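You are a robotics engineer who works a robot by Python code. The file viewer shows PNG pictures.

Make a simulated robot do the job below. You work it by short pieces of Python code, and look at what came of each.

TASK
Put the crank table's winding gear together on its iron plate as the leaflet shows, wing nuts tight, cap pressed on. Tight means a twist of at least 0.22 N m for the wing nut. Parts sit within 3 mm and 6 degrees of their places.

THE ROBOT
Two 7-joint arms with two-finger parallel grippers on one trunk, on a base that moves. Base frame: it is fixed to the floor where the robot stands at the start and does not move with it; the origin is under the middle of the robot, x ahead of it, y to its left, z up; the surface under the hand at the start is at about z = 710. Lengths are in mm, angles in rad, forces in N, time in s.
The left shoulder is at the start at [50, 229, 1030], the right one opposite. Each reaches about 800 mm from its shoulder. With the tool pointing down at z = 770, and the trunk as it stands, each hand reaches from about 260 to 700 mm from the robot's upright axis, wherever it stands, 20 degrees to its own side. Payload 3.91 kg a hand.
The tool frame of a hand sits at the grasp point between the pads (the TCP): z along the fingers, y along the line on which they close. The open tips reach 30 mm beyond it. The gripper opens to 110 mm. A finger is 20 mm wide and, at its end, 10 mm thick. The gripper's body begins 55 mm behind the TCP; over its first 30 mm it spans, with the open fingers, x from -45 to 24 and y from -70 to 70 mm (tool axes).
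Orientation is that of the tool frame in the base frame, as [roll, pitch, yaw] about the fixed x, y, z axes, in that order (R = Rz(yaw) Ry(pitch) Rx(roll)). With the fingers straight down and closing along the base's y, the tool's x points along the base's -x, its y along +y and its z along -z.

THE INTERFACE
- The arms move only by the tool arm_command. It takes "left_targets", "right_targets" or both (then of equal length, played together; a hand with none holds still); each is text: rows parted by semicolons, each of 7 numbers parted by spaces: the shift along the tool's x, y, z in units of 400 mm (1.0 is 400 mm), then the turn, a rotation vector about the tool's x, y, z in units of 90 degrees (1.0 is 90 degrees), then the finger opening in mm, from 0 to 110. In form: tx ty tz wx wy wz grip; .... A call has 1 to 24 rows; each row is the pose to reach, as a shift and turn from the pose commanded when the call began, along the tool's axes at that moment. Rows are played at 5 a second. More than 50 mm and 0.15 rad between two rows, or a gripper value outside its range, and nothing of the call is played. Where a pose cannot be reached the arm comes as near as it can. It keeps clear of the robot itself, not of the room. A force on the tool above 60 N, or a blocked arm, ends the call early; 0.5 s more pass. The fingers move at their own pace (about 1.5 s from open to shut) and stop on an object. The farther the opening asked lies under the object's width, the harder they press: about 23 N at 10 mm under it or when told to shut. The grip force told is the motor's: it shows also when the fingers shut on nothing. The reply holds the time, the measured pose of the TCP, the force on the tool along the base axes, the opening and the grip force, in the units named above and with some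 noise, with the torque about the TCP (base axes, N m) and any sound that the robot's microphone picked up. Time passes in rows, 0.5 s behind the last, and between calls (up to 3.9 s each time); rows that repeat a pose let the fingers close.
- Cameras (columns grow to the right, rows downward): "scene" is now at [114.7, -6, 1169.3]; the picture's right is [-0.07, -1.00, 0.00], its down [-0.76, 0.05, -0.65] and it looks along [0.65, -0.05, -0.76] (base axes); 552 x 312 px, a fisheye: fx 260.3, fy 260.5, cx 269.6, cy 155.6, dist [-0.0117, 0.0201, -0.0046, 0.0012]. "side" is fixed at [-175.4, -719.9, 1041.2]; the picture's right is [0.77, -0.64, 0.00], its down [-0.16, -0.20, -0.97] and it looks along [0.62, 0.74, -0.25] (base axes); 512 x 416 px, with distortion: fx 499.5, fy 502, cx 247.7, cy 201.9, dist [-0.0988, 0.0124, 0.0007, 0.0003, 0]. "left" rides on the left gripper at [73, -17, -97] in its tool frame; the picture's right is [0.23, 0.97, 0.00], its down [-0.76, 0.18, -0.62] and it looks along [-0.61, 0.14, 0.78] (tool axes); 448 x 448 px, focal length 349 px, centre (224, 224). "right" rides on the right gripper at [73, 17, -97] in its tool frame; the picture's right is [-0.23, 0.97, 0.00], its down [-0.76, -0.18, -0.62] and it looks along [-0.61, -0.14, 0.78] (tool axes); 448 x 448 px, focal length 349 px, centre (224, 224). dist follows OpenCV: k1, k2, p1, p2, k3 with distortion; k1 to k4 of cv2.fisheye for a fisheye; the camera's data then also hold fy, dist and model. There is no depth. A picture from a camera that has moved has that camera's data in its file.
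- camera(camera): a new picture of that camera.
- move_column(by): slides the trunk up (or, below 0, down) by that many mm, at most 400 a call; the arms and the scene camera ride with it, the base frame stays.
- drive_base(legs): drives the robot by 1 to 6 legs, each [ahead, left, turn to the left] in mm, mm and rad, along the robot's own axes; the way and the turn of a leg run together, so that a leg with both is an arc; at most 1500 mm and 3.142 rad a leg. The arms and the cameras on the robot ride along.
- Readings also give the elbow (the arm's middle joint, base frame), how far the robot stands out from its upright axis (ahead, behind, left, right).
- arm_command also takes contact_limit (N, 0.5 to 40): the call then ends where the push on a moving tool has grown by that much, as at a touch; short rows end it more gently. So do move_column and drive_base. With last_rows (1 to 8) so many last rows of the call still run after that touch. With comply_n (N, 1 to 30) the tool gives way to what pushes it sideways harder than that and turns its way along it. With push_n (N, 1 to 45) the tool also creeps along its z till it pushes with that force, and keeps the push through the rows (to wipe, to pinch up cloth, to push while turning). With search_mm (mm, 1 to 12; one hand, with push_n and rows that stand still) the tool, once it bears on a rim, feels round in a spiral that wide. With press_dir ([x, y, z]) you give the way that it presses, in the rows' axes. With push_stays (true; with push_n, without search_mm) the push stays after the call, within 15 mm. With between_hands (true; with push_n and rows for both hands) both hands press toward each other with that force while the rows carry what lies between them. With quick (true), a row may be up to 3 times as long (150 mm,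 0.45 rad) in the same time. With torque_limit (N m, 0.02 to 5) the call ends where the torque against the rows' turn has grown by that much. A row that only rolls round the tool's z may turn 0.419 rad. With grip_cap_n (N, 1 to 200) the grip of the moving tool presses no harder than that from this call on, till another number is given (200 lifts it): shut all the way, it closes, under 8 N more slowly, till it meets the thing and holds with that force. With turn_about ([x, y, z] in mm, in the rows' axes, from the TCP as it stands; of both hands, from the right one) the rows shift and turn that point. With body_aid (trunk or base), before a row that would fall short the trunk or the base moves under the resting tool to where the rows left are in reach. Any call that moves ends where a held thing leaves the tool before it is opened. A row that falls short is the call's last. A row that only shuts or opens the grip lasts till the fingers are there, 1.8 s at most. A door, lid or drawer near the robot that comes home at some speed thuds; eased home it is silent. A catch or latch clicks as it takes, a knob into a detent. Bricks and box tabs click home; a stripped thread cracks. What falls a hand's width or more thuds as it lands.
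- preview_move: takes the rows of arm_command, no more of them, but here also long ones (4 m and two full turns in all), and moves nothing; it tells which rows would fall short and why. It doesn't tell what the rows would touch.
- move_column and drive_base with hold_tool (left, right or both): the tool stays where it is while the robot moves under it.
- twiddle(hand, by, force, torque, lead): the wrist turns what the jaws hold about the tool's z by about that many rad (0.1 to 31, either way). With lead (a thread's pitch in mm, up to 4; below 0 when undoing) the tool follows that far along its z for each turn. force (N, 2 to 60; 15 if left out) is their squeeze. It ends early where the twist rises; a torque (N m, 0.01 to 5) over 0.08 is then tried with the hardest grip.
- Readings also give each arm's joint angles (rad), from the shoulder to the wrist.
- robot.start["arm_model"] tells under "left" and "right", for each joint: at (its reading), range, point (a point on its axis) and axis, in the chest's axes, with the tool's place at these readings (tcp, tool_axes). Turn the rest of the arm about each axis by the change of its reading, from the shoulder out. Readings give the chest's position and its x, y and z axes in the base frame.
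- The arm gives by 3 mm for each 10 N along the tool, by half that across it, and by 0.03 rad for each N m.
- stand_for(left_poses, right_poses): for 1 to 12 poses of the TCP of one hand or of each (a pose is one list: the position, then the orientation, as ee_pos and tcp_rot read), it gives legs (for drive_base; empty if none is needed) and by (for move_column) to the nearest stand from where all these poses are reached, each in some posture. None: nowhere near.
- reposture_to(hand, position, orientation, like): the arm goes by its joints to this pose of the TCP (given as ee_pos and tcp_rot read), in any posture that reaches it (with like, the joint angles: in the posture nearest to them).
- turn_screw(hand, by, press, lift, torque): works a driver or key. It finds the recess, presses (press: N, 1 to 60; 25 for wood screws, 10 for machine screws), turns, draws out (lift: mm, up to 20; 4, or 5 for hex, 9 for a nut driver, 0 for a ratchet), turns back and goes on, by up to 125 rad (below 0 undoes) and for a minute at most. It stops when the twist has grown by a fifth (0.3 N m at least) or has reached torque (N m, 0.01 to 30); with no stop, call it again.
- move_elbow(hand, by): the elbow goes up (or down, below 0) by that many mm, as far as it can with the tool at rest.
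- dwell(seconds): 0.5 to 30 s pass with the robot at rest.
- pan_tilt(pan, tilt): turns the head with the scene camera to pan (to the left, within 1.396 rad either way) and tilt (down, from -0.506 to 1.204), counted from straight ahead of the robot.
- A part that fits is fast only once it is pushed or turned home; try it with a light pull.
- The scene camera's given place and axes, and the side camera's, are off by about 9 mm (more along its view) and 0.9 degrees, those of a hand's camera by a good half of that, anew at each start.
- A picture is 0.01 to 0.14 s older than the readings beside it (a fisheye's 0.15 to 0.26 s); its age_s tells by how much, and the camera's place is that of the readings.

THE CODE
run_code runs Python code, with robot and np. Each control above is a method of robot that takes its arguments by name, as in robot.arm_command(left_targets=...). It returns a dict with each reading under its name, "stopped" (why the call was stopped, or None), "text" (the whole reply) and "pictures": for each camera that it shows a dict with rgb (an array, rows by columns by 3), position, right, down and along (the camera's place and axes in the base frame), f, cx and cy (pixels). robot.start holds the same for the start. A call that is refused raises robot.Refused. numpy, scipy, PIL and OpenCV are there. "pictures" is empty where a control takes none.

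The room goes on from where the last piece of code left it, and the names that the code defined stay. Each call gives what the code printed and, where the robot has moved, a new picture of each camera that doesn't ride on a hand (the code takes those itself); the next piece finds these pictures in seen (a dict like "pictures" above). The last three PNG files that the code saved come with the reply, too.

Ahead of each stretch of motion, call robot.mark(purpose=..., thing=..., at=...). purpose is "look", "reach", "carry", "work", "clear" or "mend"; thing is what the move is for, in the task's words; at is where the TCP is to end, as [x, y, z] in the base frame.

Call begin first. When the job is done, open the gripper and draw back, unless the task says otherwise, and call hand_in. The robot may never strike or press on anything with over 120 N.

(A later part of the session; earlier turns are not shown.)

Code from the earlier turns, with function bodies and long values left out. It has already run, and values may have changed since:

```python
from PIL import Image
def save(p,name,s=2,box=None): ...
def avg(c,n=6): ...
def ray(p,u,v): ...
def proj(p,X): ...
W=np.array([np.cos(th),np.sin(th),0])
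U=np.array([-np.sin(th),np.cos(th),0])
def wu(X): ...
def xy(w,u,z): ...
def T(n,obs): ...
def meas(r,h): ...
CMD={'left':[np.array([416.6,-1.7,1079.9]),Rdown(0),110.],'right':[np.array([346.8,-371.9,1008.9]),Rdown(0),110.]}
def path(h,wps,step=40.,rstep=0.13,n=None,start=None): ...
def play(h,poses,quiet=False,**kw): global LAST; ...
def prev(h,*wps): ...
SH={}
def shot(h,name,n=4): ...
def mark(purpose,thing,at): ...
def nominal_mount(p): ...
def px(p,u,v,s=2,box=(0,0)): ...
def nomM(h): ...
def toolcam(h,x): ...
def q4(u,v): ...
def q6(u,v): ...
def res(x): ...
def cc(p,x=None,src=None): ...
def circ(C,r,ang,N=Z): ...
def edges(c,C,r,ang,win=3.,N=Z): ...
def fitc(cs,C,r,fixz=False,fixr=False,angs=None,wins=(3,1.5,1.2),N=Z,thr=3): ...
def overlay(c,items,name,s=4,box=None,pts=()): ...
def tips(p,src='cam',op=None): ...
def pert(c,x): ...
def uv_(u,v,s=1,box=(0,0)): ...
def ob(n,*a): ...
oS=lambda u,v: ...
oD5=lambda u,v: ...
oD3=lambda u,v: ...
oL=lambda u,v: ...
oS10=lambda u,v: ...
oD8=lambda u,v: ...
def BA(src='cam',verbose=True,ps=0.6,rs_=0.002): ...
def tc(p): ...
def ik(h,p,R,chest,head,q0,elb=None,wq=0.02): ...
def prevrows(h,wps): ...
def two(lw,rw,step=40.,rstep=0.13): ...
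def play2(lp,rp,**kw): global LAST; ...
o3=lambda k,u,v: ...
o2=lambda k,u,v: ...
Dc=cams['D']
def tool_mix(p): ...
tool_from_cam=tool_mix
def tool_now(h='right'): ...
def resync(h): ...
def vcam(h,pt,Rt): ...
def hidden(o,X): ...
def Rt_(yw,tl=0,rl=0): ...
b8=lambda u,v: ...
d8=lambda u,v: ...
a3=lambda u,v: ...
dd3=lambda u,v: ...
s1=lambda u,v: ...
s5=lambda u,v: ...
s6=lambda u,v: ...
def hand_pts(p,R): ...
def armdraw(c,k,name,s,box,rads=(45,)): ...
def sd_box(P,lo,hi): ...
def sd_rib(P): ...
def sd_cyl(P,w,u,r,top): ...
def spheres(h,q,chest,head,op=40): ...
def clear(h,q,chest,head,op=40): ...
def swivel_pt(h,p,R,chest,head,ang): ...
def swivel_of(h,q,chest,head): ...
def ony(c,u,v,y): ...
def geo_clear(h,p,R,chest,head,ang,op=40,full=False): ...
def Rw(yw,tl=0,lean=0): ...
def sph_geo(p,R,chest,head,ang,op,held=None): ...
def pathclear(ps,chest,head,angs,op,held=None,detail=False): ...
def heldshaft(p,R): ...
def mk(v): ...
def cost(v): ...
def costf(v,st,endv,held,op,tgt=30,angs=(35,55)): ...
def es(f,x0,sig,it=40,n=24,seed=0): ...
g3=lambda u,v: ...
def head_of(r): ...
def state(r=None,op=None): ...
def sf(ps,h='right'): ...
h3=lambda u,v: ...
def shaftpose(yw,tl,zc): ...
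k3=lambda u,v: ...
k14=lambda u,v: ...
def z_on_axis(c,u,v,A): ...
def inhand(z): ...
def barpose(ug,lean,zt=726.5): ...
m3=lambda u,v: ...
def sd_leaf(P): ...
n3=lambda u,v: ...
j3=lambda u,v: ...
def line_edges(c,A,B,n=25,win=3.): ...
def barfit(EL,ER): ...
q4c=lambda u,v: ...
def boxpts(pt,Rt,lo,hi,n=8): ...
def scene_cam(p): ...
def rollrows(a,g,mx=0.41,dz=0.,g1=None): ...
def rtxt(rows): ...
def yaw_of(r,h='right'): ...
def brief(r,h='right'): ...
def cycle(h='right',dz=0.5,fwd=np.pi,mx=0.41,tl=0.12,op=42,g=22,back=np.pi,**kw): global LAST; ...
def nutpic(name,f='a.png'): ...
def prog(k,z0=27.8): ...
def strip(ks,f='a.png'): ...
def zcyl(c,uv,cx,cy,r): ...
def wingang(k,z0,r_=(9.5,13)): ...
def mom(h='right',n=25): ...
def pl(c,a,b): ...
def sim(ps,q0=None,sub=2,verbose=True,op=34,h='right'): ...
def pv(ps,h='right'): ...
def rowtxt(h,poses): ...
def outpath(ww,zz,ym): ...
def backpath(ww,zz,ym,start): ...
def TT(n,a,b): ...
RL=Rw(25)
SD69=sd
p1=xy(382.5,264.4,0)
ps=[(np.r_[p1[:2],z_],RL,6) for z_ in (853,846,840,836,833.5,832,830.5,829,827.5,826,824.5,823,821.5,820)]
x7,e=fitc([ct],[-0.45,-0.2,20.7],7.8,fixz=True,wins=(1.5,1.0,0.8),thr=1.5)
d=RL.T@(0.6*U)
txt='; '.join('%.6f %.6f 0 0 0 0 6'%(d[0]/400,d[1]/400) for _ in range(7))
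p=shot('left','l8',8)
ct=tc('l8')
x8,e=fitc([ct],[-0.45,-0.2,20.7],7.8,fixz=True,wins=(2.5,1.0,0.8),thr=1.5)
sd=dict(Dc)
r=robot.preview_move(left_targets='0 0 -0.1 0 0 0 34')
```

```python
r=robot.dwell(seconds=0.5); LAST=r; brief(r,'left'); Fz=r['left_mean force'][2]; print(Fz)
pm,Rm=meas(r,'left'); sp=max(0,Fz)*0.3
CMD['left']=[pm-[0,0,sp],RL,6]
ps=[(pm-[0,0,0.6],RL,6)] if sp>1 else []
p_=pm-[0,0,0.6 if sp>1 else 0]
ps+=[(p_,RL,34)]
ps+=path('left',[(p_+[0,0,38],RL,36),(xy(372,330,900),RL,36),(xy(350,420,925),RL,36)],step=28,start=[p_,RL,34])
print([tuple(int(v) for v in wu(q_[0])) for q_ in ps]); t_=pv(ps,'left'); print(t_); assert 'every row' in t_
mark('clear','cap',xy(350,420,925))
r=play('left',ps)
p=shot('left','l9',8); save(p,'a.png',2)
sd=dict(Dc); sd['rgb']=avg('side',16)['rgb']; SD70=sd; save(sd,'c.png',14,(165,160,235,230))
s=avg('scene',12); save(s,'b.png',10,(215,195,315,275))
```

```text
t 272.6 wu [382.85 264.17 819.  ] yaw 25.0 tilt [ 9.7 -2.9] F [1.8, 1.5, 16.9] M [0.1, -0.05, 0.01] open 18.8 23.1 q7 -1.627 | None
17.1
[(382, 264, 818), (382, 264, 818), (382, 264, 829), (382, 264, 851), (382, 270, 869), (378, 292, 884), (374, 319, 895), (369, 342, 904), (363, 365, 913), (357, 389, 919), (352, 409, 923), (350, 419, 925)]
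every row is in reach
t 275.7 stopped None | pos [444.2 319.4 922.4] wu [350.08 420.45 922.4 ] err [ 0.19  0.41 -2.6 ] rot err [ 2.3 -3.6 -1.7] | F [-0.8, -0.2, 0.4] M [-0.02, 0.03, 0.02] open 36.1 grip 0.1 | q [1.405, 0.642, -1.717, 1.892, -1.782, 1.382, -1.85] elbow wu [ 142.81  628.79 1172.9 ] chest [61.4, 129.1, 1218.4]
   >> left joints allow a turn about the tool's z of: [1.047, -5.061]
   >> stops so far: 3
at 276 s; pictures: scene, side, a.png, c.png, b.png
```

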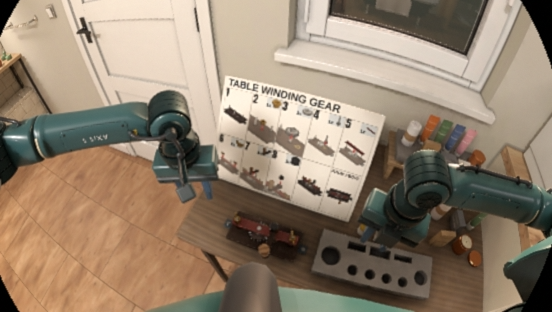

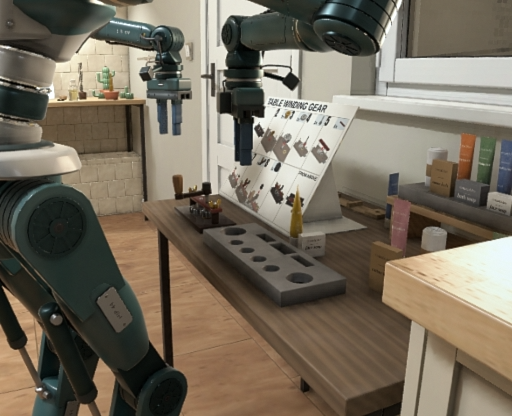

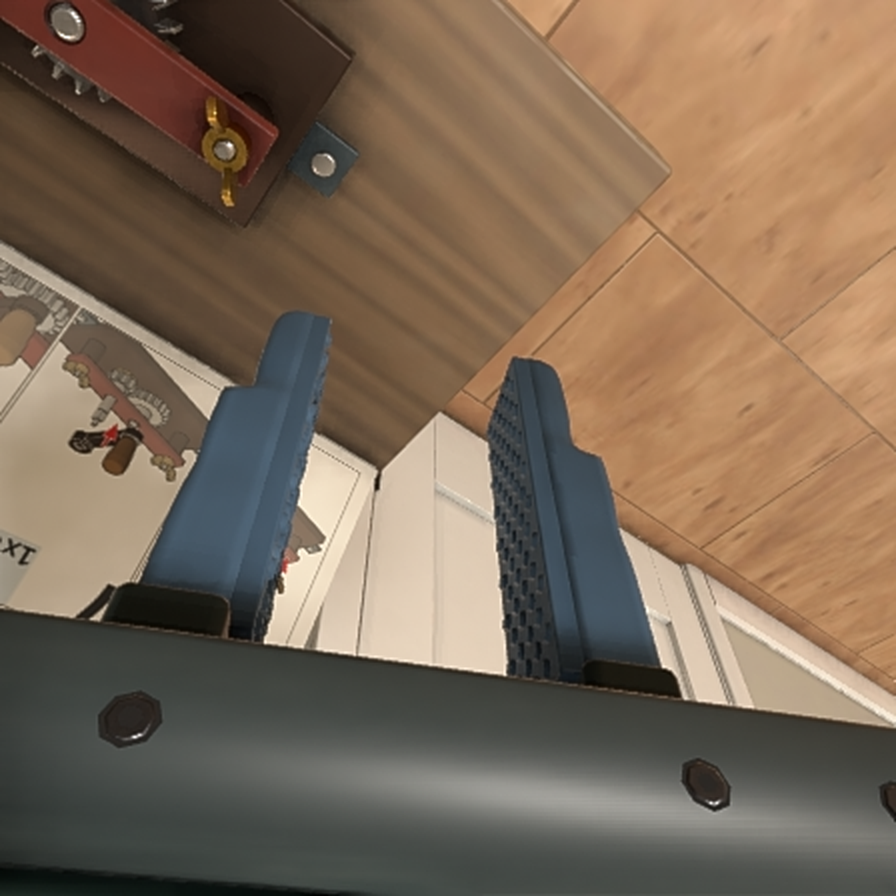

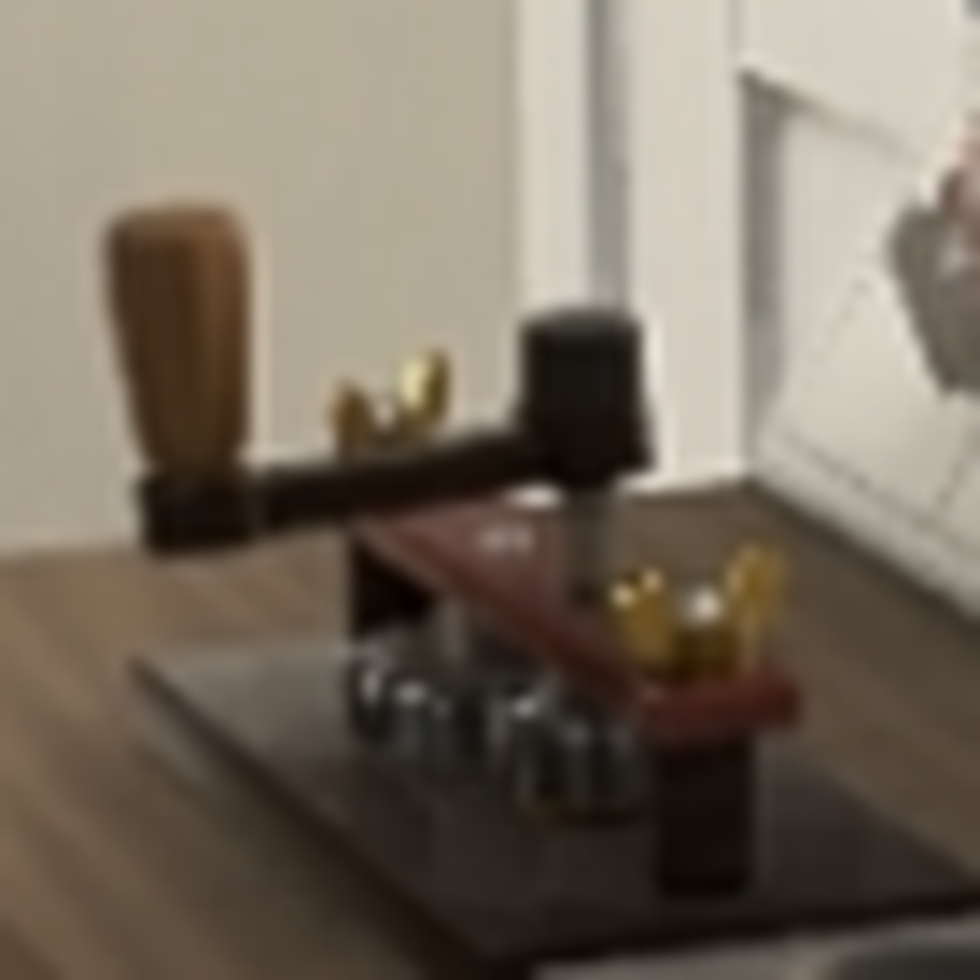

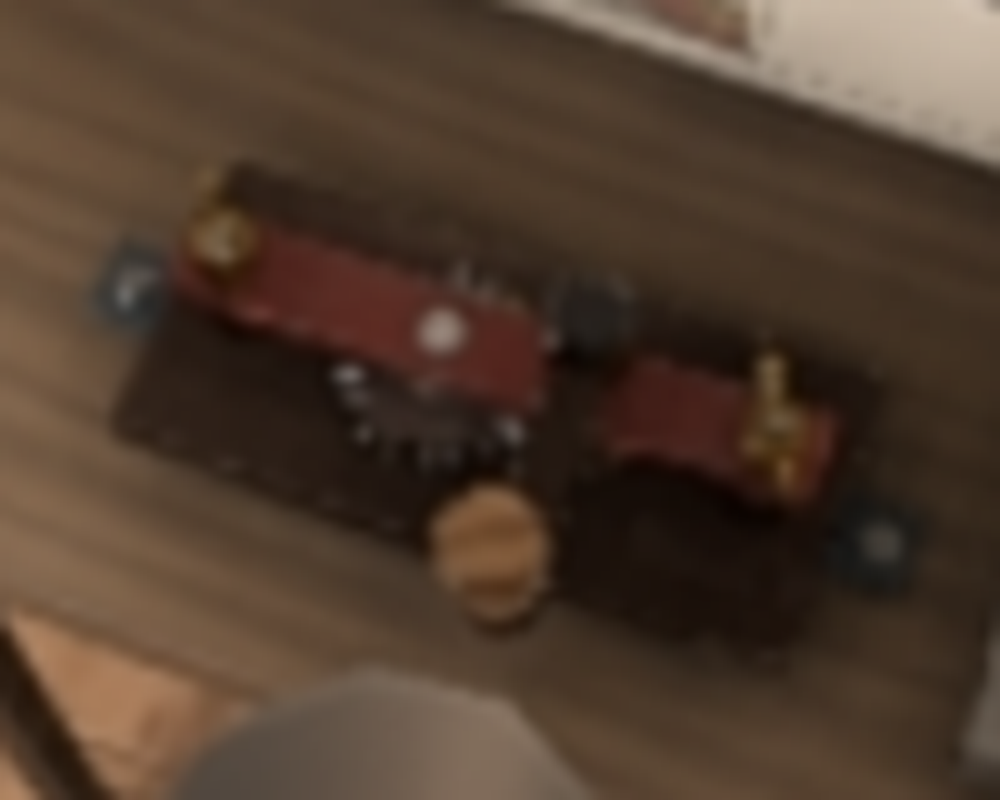

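```python
p=shot('right','r70',10)
im=Image.new('RGB',(1200,1100))
for i,k in enumerate(('r69','r70')): im.paste(Image.fromarray(SH[k]['rgb']).crop((0,180,60,290)).resize((600,1100),Image.BICUBIC),(600*i,0))
im.save('a.png')
# side camera: without the cap, and now
im=Image.new('RGB',(1120,1120))
for i,k in enumerate((SD69,SD70)): im.paste(Image.fromarray(k['rgb']).crop((165,170,221,205)).resize((896,560),Image.BICUBIC),(0,560*i))
im.save('b.png')
im=Image.new('RGB',(1536,1248//2*1))
st0=robot.start['pictures']['side']['rgb']
im=Image.new('RGB',(1116,1500))
for i,k in enumerate((st0,SD70['rgb'])): im.paste(Image.fromarray(k).crop((140,120,512,370)).resize((1116,750),Image.BICUBIC),(0,750*i))
im.save('c.png')
```

```text
at 276 s; pictures: a.png, b.png, c.png
```

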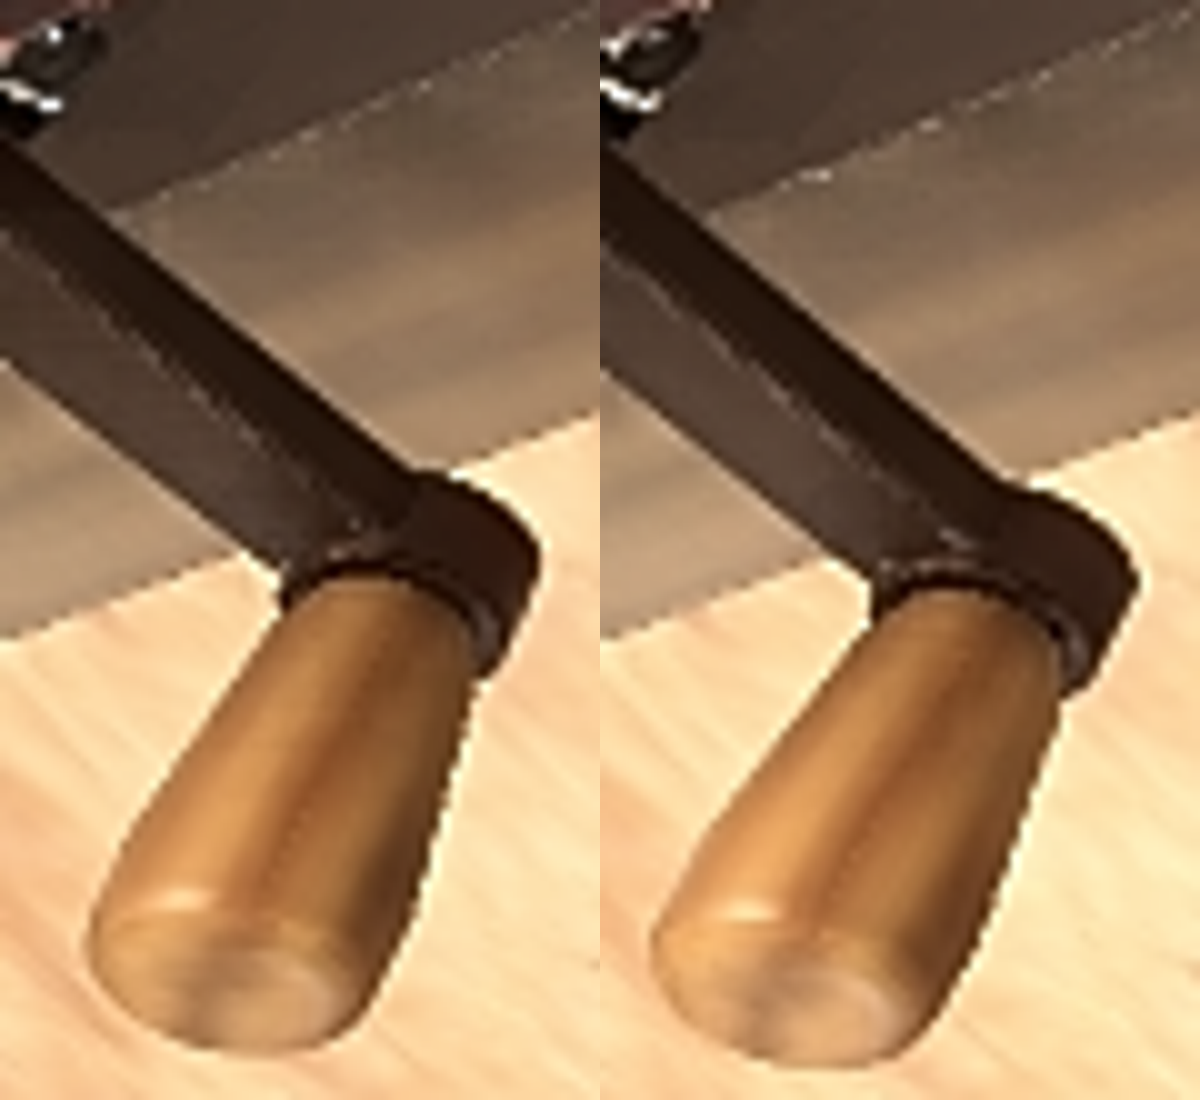

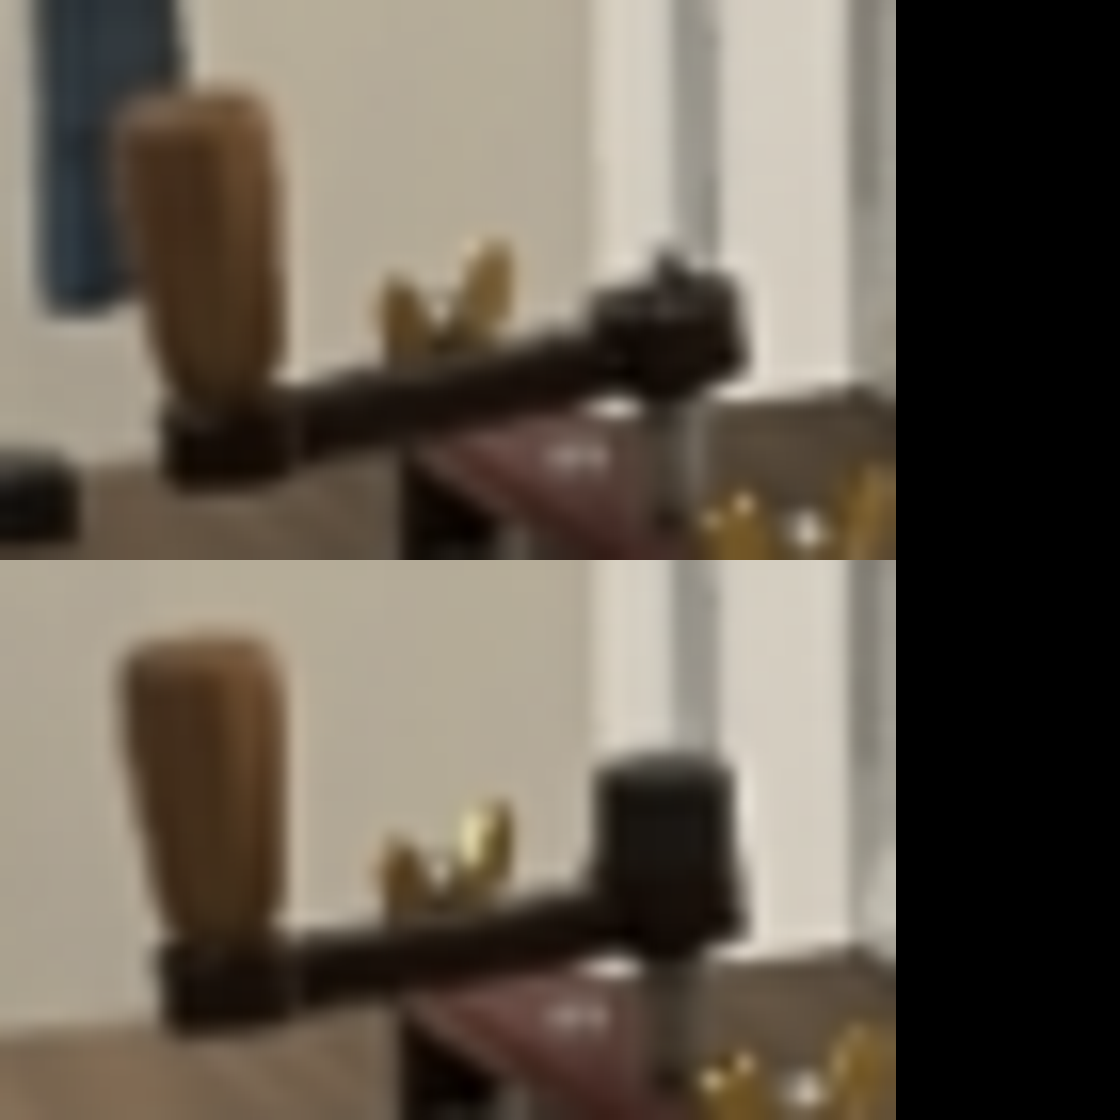

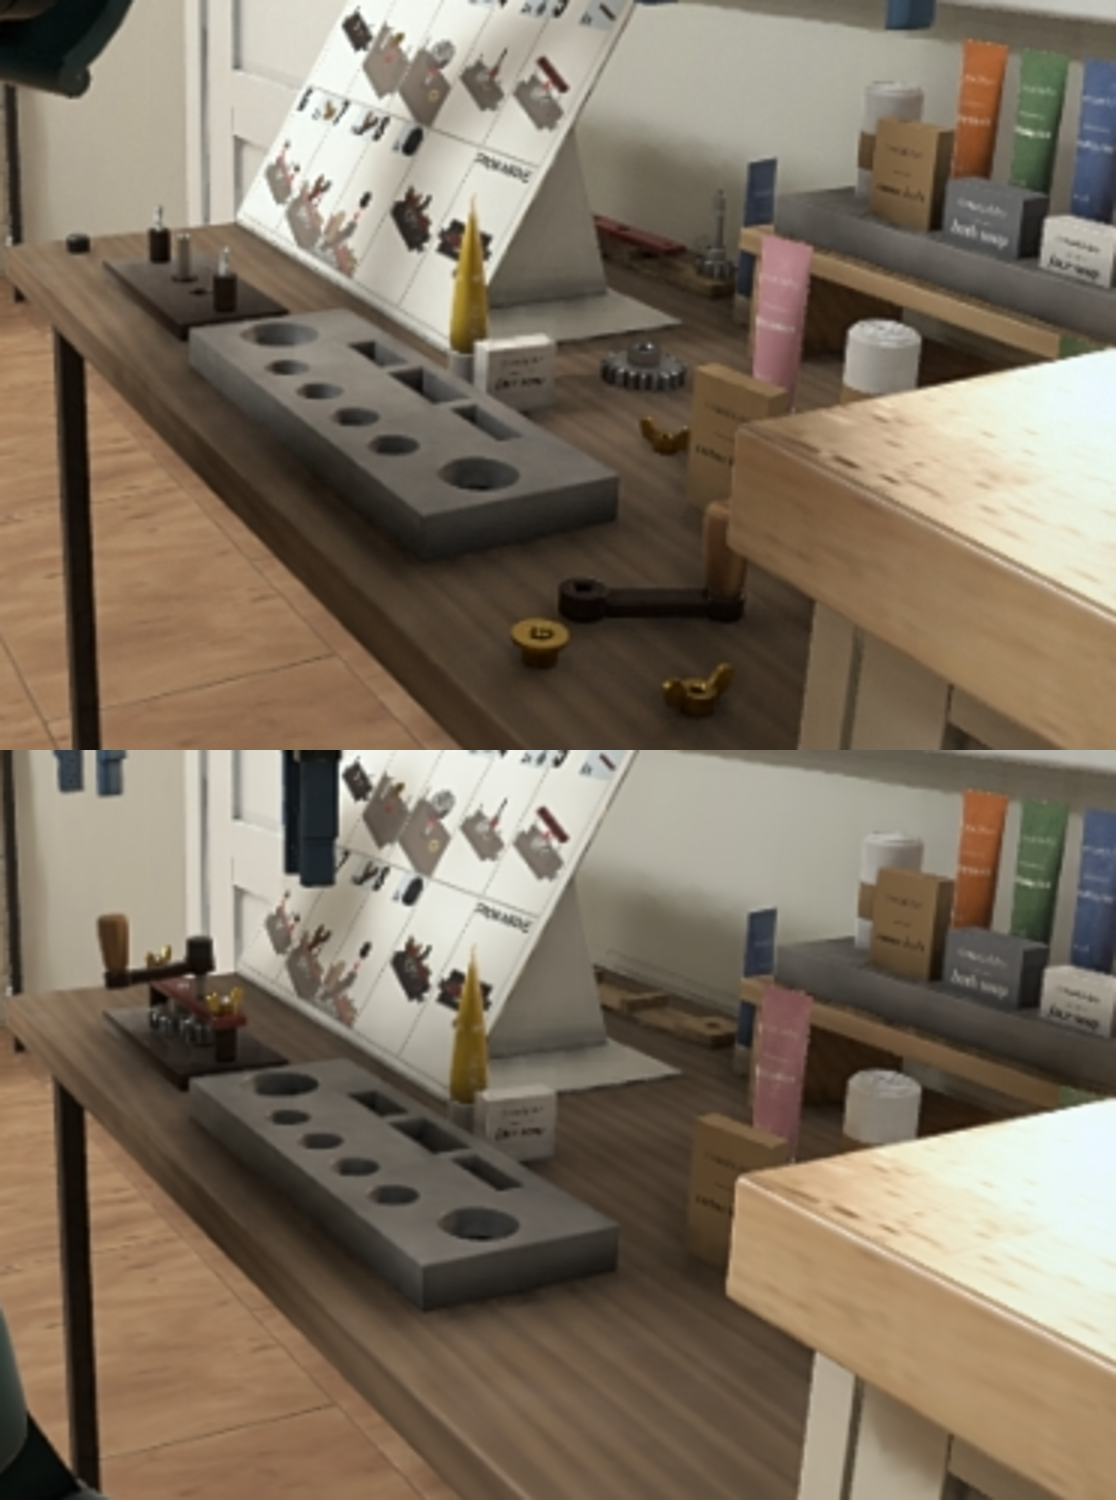

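```python
def axis_fit(c,Lw,Rw_):
    EL=line_edges(c,*Lw,20,2.); ER=line_edges(c,*Rw_,20,2.); ns=[]
    for E in (EL,ER):
        D_=np.array([ray(c,*e_) for e_ in E]); n=np.linalg.svd(D_)[2][-1]; ns.append(n)
    if ns[0]@ns[1]<0: ns[1]=-ns[1]
    n=ns[0]+ns[1]; return n/np.linalg.norm(n)
bs=(165,170)
for nm,sdp,k,dx,dy in (('before cap',SD69,'r69',0,0),('now',SD70,'r70',600,560)):
    cr=cc(k)
    if nm=='now':
        n1=axis_fit(cr,(uv_(260,645,10,(0,180)),uv_(85,870,10,(0,180))),(uv_(455,710,10,(0,180)),uv_(365,960,10,(0,180))))
        n2=axis_fit(sdp,(uv_(122,140,16,bs),uv_(160,350,16,bs)),(uv_(285,140,16,bs),uv_(283,350,16,bs)))
    else:
        n1=axis_fit(cr,(uv_(275,630,10,(0,180)),uv_(115,860,10,(0,180))),(uv_(470,700,10,(0,180)),uv_(400,945,10,(0,180))))
        n2=axis_fit(sdp,(uv_(118,160,16,bs),uv_(160,370,16,bs)),(uv_(277,160,16,bs),uv_(283,370,16,bs)))
    a=np.cross(n1,n2); a/=np.linalg.norm(a); a*=np.sign(a[2]); print(nm,'knob axis (w,u,z)',np.round([a@W,a@U,a[2]],3),'tilt %.1f'%np.degrees(np.arccos(a[2])))
kb=T('boss',[(cc('r70'),*uv_(405,590,10,(0,180))),(SD70,*uv_(226,425,16,bs))]); d=wu(kb)-np.array([383,264.2,783]); print('direction',np.degrees(np.arctan2(d[1],d[0])),d)
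# cap height against the pin's top in the same fixed camera
print('pin top px',uv_(668,250,16,bs),'cap top px',uv_(665,765-560,16,bs),'px per mm',np.diff(proj(SD70,[xy(383,264,790),xy(383,264,800)]),axis=0)/10)
```

```text
before cap knob axis (w,u,z) [-0.12  0.03  0.99] tilt 7.3
now knob axis (w,u,z) [-0.06  0.01  1.  ] tilt 3.4
boss [373.85 173.56 778.36] wu [318.49 261.64 778.36] [0.9, 0.9]
direction -177.7244734882361 [-64.51  -2.56  -4.64]
pin top px [206.28 185.16] cap top px [206.09 182.34] px per mm [[-0.01 -0.45]]
at 276 s; pictures: none, as the robot has not moved
```

Request:
hand_in()

```text
Handed in.
```

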